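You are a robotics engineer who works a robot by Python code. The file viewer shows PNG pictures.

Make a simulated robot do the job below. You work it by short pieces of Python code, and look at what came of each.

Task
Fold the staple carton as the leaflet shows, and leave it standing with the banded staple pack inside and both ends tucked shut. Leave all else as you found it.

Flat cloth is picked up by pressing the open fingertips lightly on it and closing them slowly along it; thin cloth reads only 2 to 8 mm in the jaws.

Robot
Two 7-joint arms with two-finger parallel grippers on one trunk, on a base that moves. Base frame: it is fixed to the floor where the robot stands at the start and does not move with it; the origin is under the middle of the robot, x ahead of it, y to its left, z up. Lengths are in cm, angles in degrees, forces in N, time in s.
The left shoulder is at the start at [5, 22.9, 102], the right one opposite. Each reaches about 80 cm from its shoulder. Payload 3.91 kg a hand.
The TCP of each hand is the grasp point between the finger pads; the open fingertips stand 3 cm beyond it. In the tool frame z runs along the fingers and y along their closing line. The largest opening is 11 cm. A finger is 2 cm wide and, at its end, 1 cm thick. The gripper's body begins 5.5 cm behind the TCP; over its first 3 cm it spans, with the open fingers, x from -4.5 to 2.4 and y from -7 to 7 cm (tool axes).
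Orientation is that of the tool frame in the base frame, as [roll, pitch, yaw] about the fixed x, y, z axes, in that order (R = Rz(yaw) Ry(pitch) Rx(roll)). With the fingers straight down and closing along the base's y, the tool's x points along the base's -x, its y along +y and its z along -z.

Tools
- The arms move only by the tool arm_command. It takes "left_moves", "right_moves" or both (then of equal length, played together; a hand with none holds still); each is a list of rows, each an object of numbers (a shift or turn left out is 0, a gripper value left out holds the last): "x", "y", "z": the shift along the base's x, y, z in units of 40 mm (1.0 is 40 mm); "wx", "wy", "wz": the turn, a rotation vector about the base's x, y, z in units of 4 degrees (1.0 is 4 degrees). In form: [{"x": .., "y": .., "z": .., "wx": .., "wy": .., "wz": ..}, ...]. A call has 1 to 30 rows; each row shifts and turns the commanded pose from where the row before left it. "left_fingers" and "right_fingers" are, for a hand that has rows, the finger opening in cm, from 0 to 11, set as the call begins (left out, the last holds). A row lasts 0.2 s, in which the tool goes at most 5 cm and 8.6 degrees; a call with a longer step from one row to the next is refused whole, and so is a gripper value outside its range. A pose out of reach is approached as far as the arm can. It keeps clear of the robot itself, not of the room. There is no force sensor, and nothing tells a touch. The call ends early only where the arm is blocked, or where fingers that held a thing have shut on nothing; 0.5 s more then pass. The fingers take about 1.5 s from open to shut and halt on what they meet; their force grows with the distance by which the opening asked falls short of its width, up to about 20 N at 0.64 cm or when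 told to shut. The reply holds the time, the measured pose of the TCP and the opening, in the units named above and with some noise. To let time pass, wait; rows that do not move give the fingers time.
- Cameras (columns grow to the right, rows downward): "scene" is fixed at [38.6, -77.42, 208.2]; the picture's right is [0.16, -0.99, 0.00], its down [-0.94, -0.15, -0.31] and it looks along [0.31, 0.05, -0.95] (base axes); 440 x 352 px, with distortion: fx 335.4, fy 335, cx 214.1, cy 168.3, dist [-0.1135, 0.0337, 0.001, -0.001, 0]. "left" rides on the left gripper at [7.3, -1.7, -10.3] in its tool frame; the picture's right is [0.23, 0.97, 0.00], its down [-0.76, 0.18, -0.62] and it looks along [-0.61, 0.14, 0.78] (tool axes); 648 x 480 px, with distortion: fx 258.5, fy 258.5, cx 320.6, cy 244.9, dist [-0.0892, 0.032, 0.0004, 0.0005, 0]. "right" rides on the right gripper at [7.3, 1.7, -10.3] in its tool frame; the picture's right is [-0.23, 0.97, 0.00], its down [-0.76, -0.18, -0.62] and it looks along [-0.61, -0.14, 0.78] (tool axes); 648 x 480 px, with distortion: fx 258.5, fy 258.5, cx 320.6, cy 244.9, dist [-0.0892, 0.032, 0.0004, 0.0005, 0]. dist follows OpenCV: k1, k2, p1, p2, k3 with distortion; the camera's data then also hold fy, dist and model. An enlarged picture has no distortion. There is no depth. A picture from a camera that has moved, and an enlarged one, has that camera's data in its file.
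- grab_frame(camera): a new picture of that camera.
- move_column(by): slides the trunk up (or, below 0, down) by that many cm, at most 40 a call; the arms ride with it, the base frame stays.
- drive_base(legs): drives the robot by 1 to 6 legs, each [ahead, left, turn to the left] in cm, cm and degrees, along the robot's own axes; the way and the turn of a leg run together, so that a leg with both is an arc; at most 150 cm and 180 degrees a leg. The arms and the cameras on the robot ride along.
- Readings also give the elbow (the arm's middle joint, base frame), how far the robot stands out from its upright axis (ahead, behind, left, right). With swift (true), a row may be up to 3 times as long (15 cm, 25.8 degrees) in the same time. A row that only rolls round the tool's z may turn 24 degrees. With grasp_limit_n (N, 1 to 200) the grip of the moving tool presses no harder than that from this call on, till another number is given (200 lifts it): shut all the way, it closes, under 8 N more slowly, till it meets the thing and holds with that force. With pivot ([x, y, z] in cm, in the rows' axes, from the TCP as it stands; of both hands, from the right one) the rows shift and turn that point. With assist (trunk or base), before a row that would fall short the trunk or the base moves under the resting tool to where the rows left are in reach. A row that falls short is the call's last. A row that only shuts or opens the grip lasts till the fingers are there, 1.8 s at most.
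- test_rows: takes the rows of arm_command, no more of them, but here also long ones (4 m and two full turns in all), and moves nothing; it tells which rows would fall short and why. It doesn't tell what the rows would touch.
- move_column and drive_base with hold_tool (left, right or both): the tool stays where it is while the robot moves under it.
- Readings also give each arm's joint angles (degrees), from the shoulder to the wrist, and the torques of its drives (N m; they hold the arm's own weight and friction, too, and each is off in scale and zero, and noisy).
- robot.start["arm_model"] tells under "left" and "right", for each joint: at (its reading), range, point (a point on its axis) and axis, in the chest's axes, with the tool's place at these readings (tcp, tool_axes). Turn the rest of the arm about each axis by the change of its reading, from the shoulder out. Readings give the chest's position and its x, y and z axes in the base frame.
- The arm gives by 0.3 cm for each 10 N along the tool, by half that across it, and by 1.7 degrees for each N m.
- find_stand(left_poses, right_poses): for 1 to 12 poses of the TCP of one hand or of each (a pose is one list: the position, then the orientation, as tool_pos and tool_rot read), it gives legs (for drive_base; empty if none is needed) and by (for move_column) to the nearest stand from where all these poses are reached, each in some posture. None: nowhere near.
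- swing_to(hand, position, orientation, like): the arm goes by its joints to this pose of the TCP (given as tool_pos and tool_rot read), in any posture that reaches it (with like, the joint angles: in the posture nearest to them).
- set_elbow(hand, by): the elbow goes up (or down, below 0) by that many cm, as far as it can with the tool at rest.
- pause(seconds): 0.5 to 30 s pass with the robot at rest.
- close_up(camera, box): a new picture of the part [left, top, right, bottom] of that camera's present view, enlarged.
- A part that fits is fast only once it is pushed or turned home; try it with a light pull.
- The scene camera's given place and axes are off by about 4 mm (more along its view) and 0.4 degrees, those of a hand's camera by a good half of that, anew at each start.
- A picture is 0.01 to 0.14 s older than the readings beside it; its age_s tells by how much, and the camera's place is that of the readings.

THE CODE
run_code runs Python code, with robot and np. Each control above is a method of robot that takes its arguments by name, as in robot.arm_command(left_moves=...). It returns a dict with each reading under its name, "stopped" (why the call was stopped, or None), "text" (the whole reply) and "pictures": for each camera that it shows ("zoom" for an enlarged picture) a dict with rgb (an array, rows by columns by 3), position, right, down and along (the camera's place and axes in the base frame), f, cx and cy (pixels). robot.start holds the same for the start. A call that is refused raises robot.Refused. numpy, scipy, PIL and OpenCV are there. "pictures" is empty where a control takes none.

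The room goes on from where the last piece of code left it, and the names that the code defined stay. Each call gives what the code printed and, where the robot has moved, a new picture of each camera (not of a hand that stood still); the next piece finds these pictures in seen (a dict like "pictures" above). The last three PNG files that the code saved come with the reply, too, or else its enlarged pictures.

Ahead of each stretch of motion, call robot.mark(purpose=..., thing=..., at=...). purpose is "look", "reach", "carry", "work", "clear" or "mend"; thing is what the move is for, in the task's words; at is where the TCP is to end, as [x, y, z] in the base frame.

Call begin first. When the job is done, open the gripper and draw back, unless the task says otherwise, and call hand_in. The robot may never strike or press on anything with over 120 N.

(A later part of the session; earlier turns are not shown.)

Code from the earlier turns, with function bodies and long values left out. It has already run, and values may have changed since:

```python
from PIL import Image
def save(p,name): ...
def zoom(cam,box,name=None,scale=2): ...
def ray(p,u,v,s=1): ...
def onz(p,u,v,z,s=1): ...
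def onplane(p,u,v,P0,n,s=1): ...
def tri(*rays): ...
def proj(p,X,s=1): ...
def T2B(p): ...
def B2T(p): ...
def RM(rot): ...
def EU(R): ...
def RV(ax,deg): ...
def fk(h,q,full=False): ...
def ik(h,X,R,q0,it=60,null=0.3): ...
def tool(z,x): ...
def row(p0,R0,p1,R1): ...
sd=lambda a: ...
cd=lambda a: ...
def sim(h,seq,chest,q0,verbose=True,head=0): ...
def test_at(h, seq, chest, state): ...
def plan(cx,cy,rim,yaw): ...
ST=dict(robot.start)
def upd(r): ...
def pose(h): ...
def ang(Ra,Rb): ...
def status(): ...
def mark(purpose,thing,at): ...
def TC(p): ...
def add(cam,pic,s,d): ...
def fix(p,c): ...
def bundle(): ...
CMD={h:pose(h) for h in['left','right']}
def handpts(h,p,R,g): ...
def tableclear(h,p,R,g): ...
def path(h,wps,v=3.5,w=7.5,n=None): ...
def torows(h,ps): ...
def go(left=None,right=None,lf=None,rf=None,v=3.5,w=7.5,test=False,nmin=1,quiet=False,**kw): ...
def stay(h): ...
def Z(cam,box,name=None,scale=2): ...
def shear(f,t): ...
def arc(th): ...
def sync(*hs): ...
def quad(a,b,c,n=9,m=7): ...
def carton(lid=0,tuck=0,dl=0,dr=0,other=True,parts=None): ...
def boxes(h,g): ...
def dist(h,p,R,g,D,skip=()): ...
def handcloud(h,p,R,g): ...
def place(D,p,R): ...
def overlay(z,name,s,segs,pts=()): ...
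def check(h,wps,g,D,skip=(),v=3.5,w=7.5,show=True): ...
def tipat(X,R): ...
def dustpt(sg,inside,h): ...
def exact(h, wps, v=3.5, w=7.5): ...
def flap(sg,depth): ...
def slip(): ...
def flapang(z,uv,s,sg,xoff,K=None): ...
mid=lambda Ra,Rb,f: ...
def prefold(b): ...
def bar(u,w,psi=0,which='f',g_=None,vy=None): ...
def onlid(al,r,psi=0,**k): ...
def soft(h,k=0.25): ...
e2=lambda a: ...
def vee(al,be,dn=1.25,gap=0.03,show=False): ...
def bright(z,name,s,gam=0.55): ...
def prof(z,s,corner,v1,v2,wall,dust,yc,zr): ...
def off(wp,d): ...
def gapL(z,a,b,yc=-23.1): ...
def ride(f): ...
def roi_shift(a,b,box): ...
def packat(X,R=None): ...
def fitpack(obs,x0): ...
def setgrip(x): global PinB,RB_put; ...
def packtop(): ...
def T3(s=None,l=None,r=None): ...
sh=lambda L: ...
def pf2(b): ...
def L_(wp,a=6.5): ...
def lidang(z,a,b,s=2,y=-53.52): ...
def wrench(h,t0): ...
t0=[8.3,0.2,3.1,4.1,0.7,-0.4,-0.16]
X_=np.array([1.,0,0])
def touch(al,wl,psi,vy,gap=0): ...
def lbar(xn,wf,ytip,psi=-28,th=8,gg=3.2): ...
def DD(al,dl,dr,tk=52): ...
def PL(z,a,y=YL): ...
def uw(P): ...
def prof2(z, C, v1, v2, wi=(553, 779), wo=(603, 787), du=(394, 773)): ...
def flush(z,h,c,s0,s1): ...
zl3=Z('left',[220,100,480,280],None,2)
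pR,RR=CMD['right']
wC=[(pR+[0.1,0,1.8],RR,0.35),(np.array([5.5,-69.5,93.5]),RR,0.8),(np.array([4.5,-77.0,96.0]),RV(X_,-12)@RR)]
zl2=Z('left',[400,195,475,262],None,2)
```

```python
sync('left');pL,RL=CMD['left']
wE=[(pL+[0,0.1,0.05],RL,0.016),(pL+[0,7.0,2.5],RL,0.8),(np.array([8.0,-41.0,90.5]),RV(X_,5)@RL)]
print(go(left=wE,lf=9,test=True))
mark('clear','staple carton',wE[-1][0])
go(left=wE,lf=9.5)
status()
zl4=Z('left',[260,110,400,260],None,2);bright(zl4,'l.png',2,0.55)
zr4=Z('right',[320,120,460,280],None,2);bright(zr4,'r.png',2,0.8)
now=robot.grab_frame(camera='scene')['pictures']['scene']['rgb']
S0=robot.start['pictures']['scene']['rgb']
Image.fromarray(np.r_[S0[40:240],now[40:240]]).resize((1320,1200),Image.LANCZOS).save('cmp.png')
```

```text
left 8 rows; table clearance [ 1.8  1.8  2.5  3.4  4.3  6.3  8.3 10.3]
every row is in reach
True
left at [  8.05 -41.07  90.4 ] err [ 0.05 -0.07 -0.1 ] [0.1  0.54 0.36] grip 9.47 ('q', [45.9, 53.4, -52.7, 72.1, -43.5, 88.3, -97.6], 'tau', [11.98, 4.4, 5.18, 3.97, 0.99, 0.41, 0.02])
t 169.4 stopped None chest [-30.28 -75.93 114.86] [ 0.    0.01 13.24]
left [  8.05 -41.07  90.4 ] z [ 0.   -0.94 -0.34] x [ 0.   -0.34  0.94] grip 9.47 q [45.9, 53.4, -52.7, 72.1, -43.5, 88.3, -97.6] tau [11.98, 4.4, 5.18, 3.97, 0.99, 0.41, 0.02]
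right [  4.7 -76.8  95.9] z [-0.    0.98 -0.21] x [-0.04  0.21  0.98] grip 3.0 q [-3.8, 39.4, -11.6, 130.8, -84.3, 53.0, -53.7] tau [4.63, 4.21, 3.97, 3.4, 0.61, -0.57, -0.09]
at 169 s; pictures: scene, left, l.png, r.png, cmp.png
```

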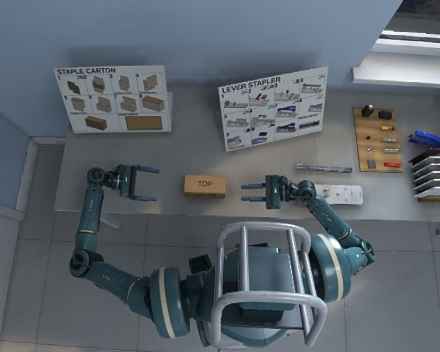

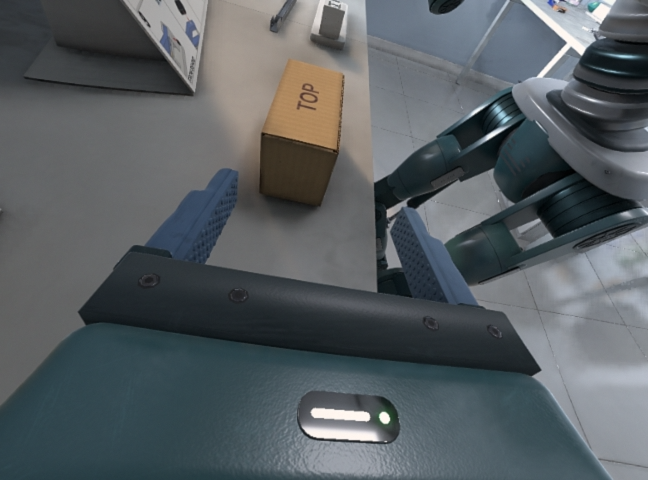

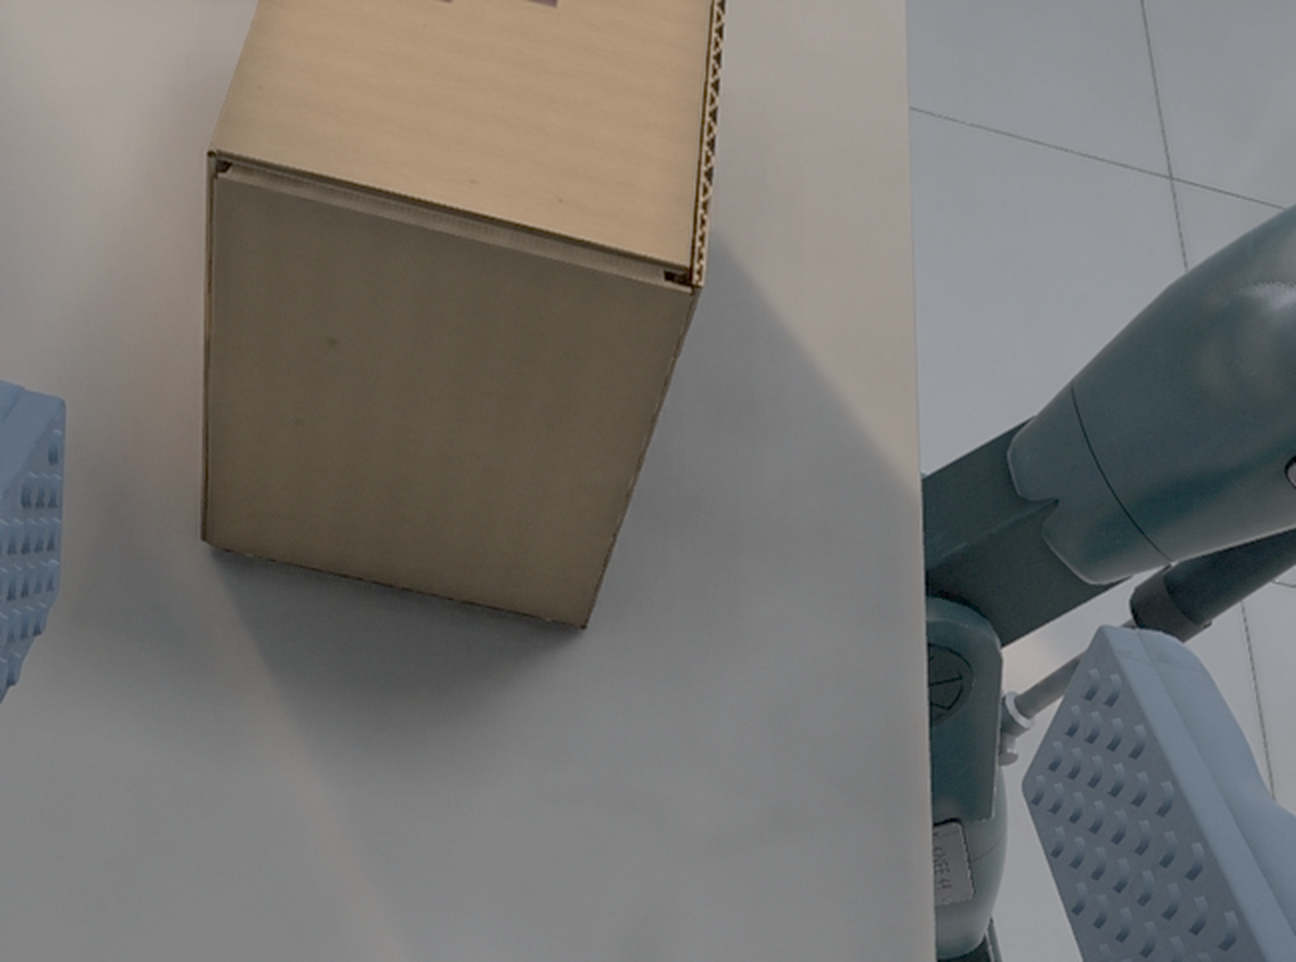

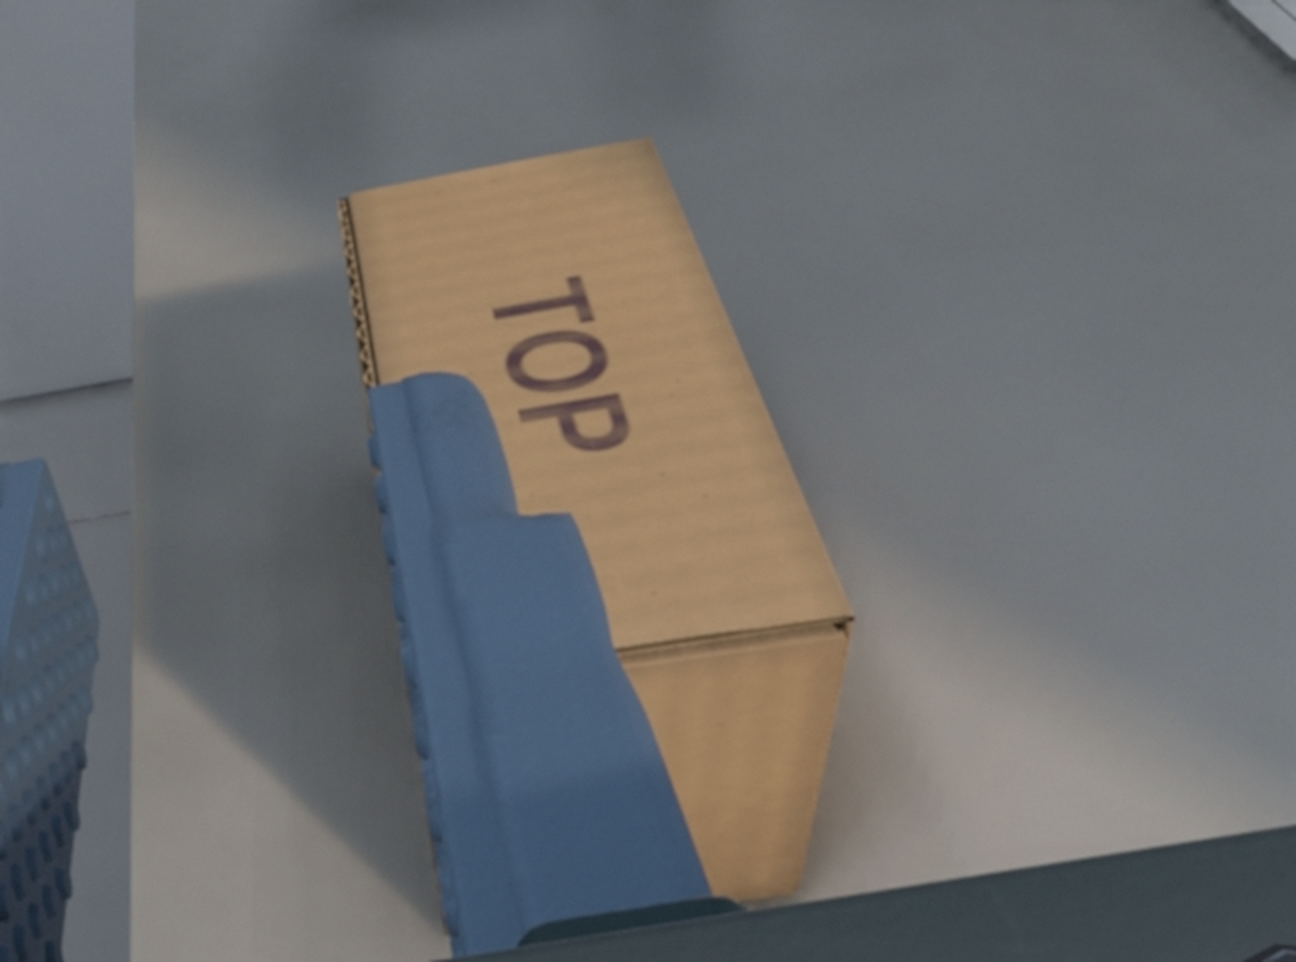

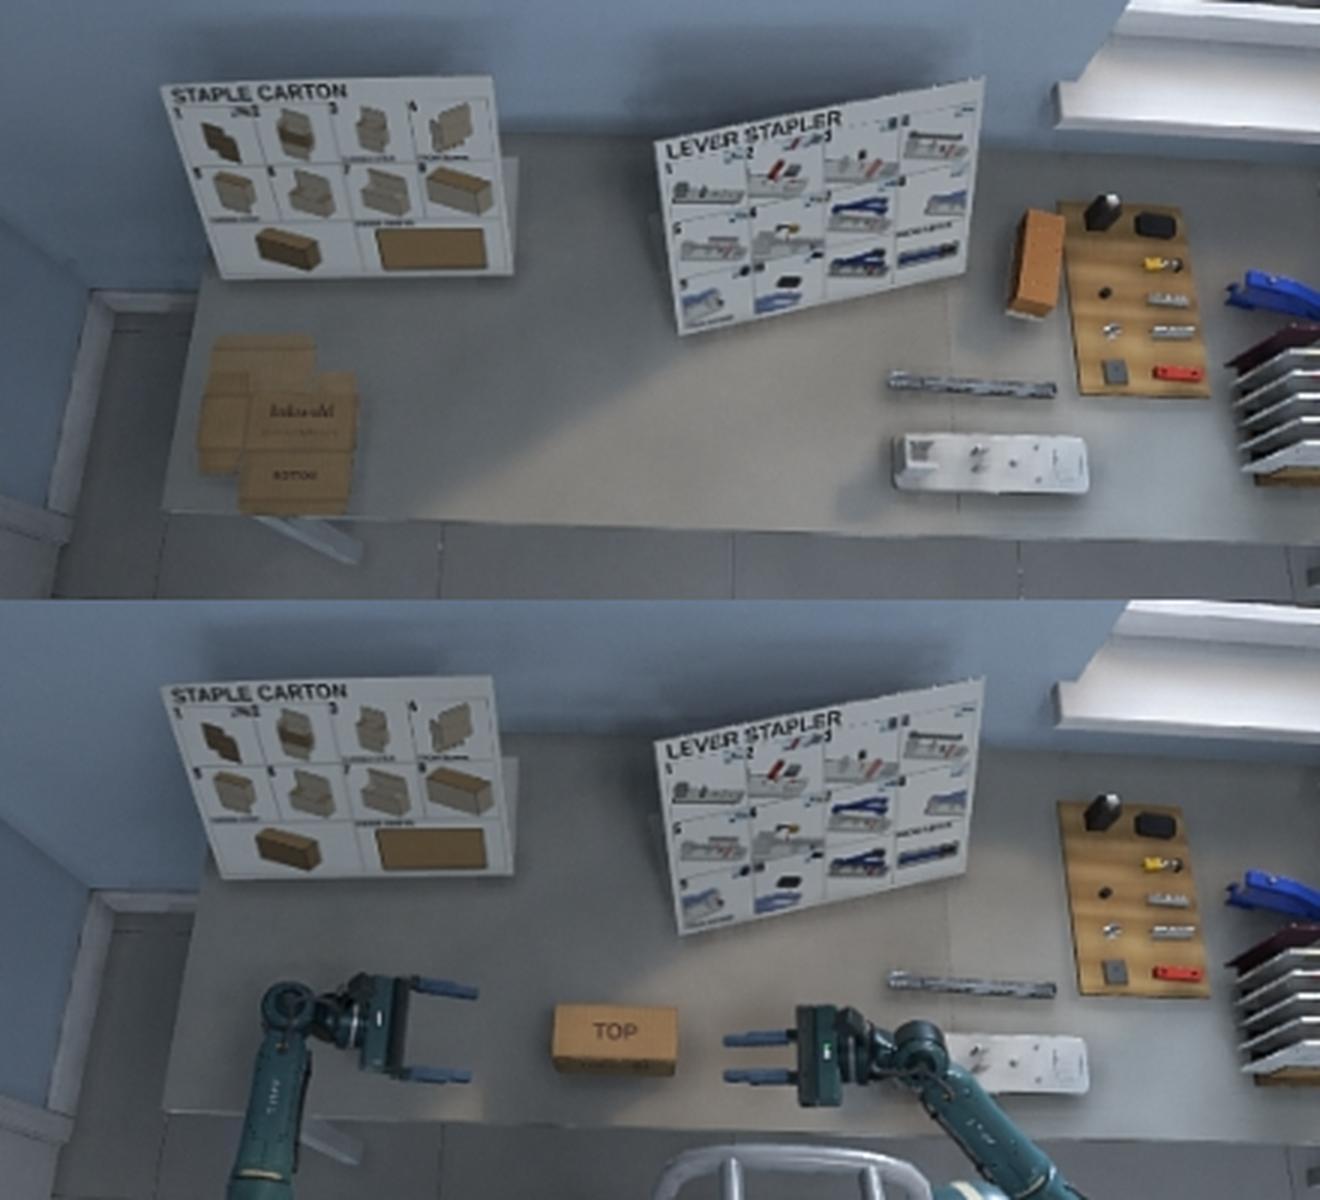

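```python
P=[PL(zl4,q,-53.35) for q in[(216,178),(693,293),(207,541),(583,627)]]
print(P,'rim slope',np.degrees(np.arctan2(P[1][2]-P[0][2],P[0][0]-P[1][0])),'bottom slope',np.degrees(np.arctan2(P[3][2]-P[2][2],P[2][0]-P[3][0])))
pR,RR=CMD['right'];wF=[(pR+[0,-2,4],RV(X_,-6)@RR)]
if go(right=wF,rf=9,test=True):
    mark('clear','staple carton',wF[-1][0]);go(right=wF,rf=9,nmin=4)
zl5=Z('left',[240,50,360,215],None,2);bright(zl5,'l.png',2,0.55)
zs=Z('scene',[178,170,232,205],'s.png',3)
```

```text
[array([ 13.46, -53.35,  85.64]), array([  6.55, -53.35,  85.66]), array([ 13.44, -53.35,  78.06]), array([  6.48, -53.35,  77.89])] rim slope 0.22274748251985185 bottom slope -1.4111488517428012
right 2 rows; table clearance [17.2 19.5]
every row is in reach
right at [  4.55 -78.86  99.87] err [ 0.05  0.14 -0.13] [-0.17 -0.23  0.02] grip 9.01 ('q', [0.3, 45.7, -6.6, 136.6, -84.8, 57.3, -41.2], 'tau', [5.28, 4.54, 4.56, 1.95, 0.61, -0.62, -0.16])
at 171 s; pictures: scene, right, l.png, s.png
```

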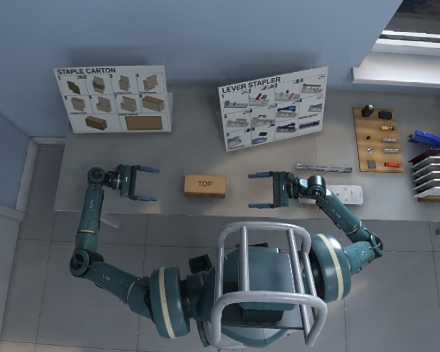

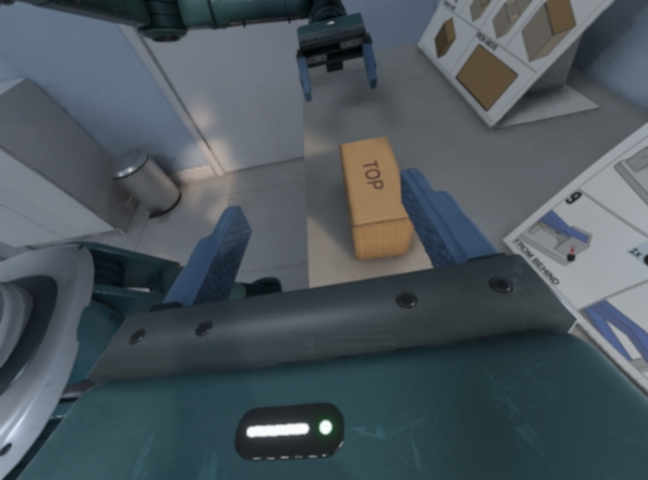

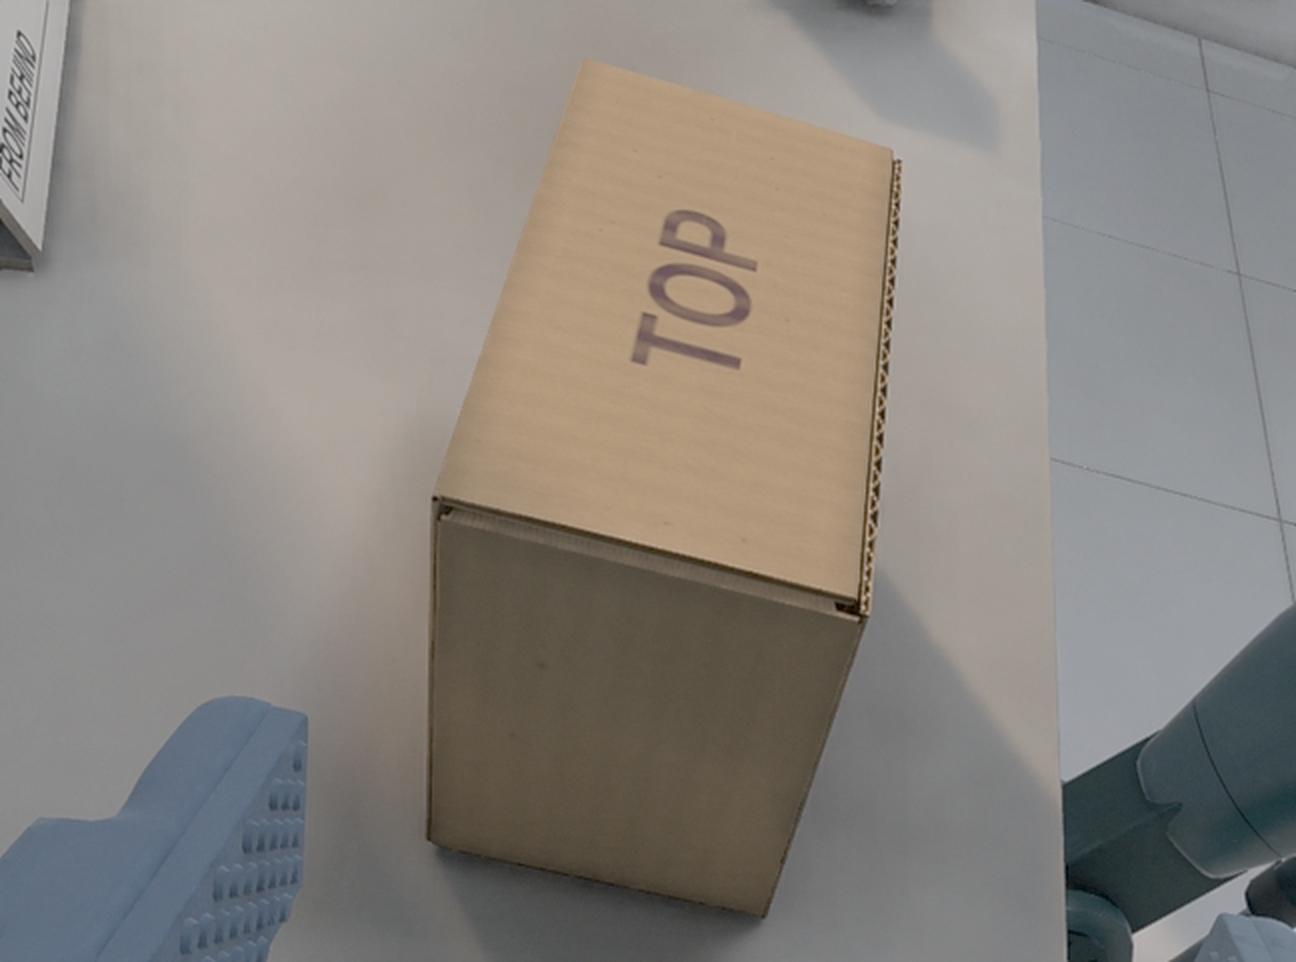

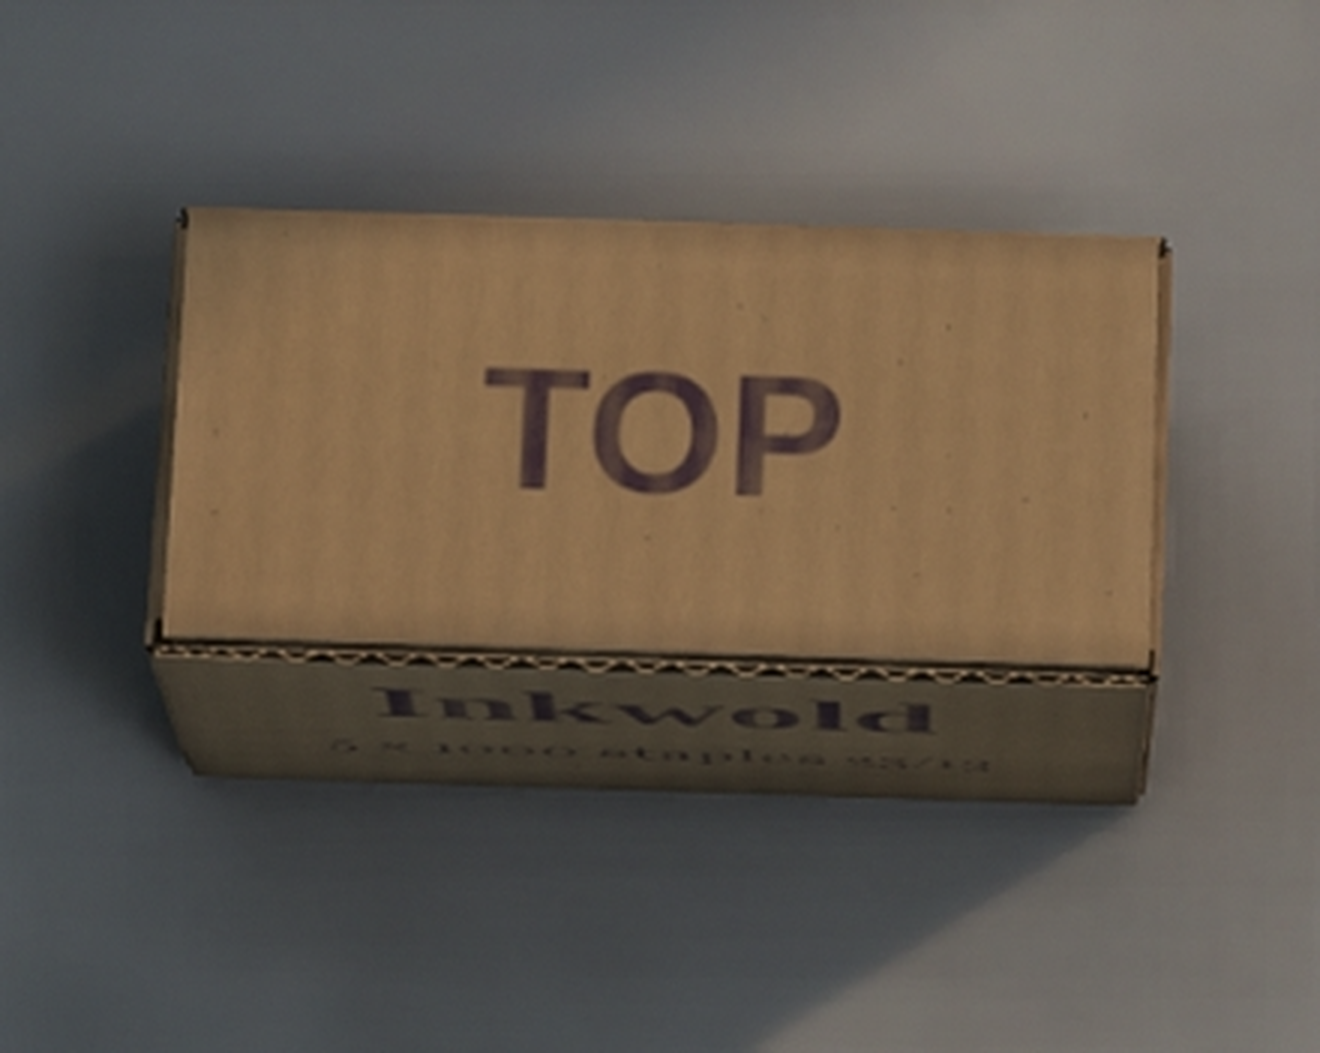

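Request:
hand_in()

```text
Handed in.
```

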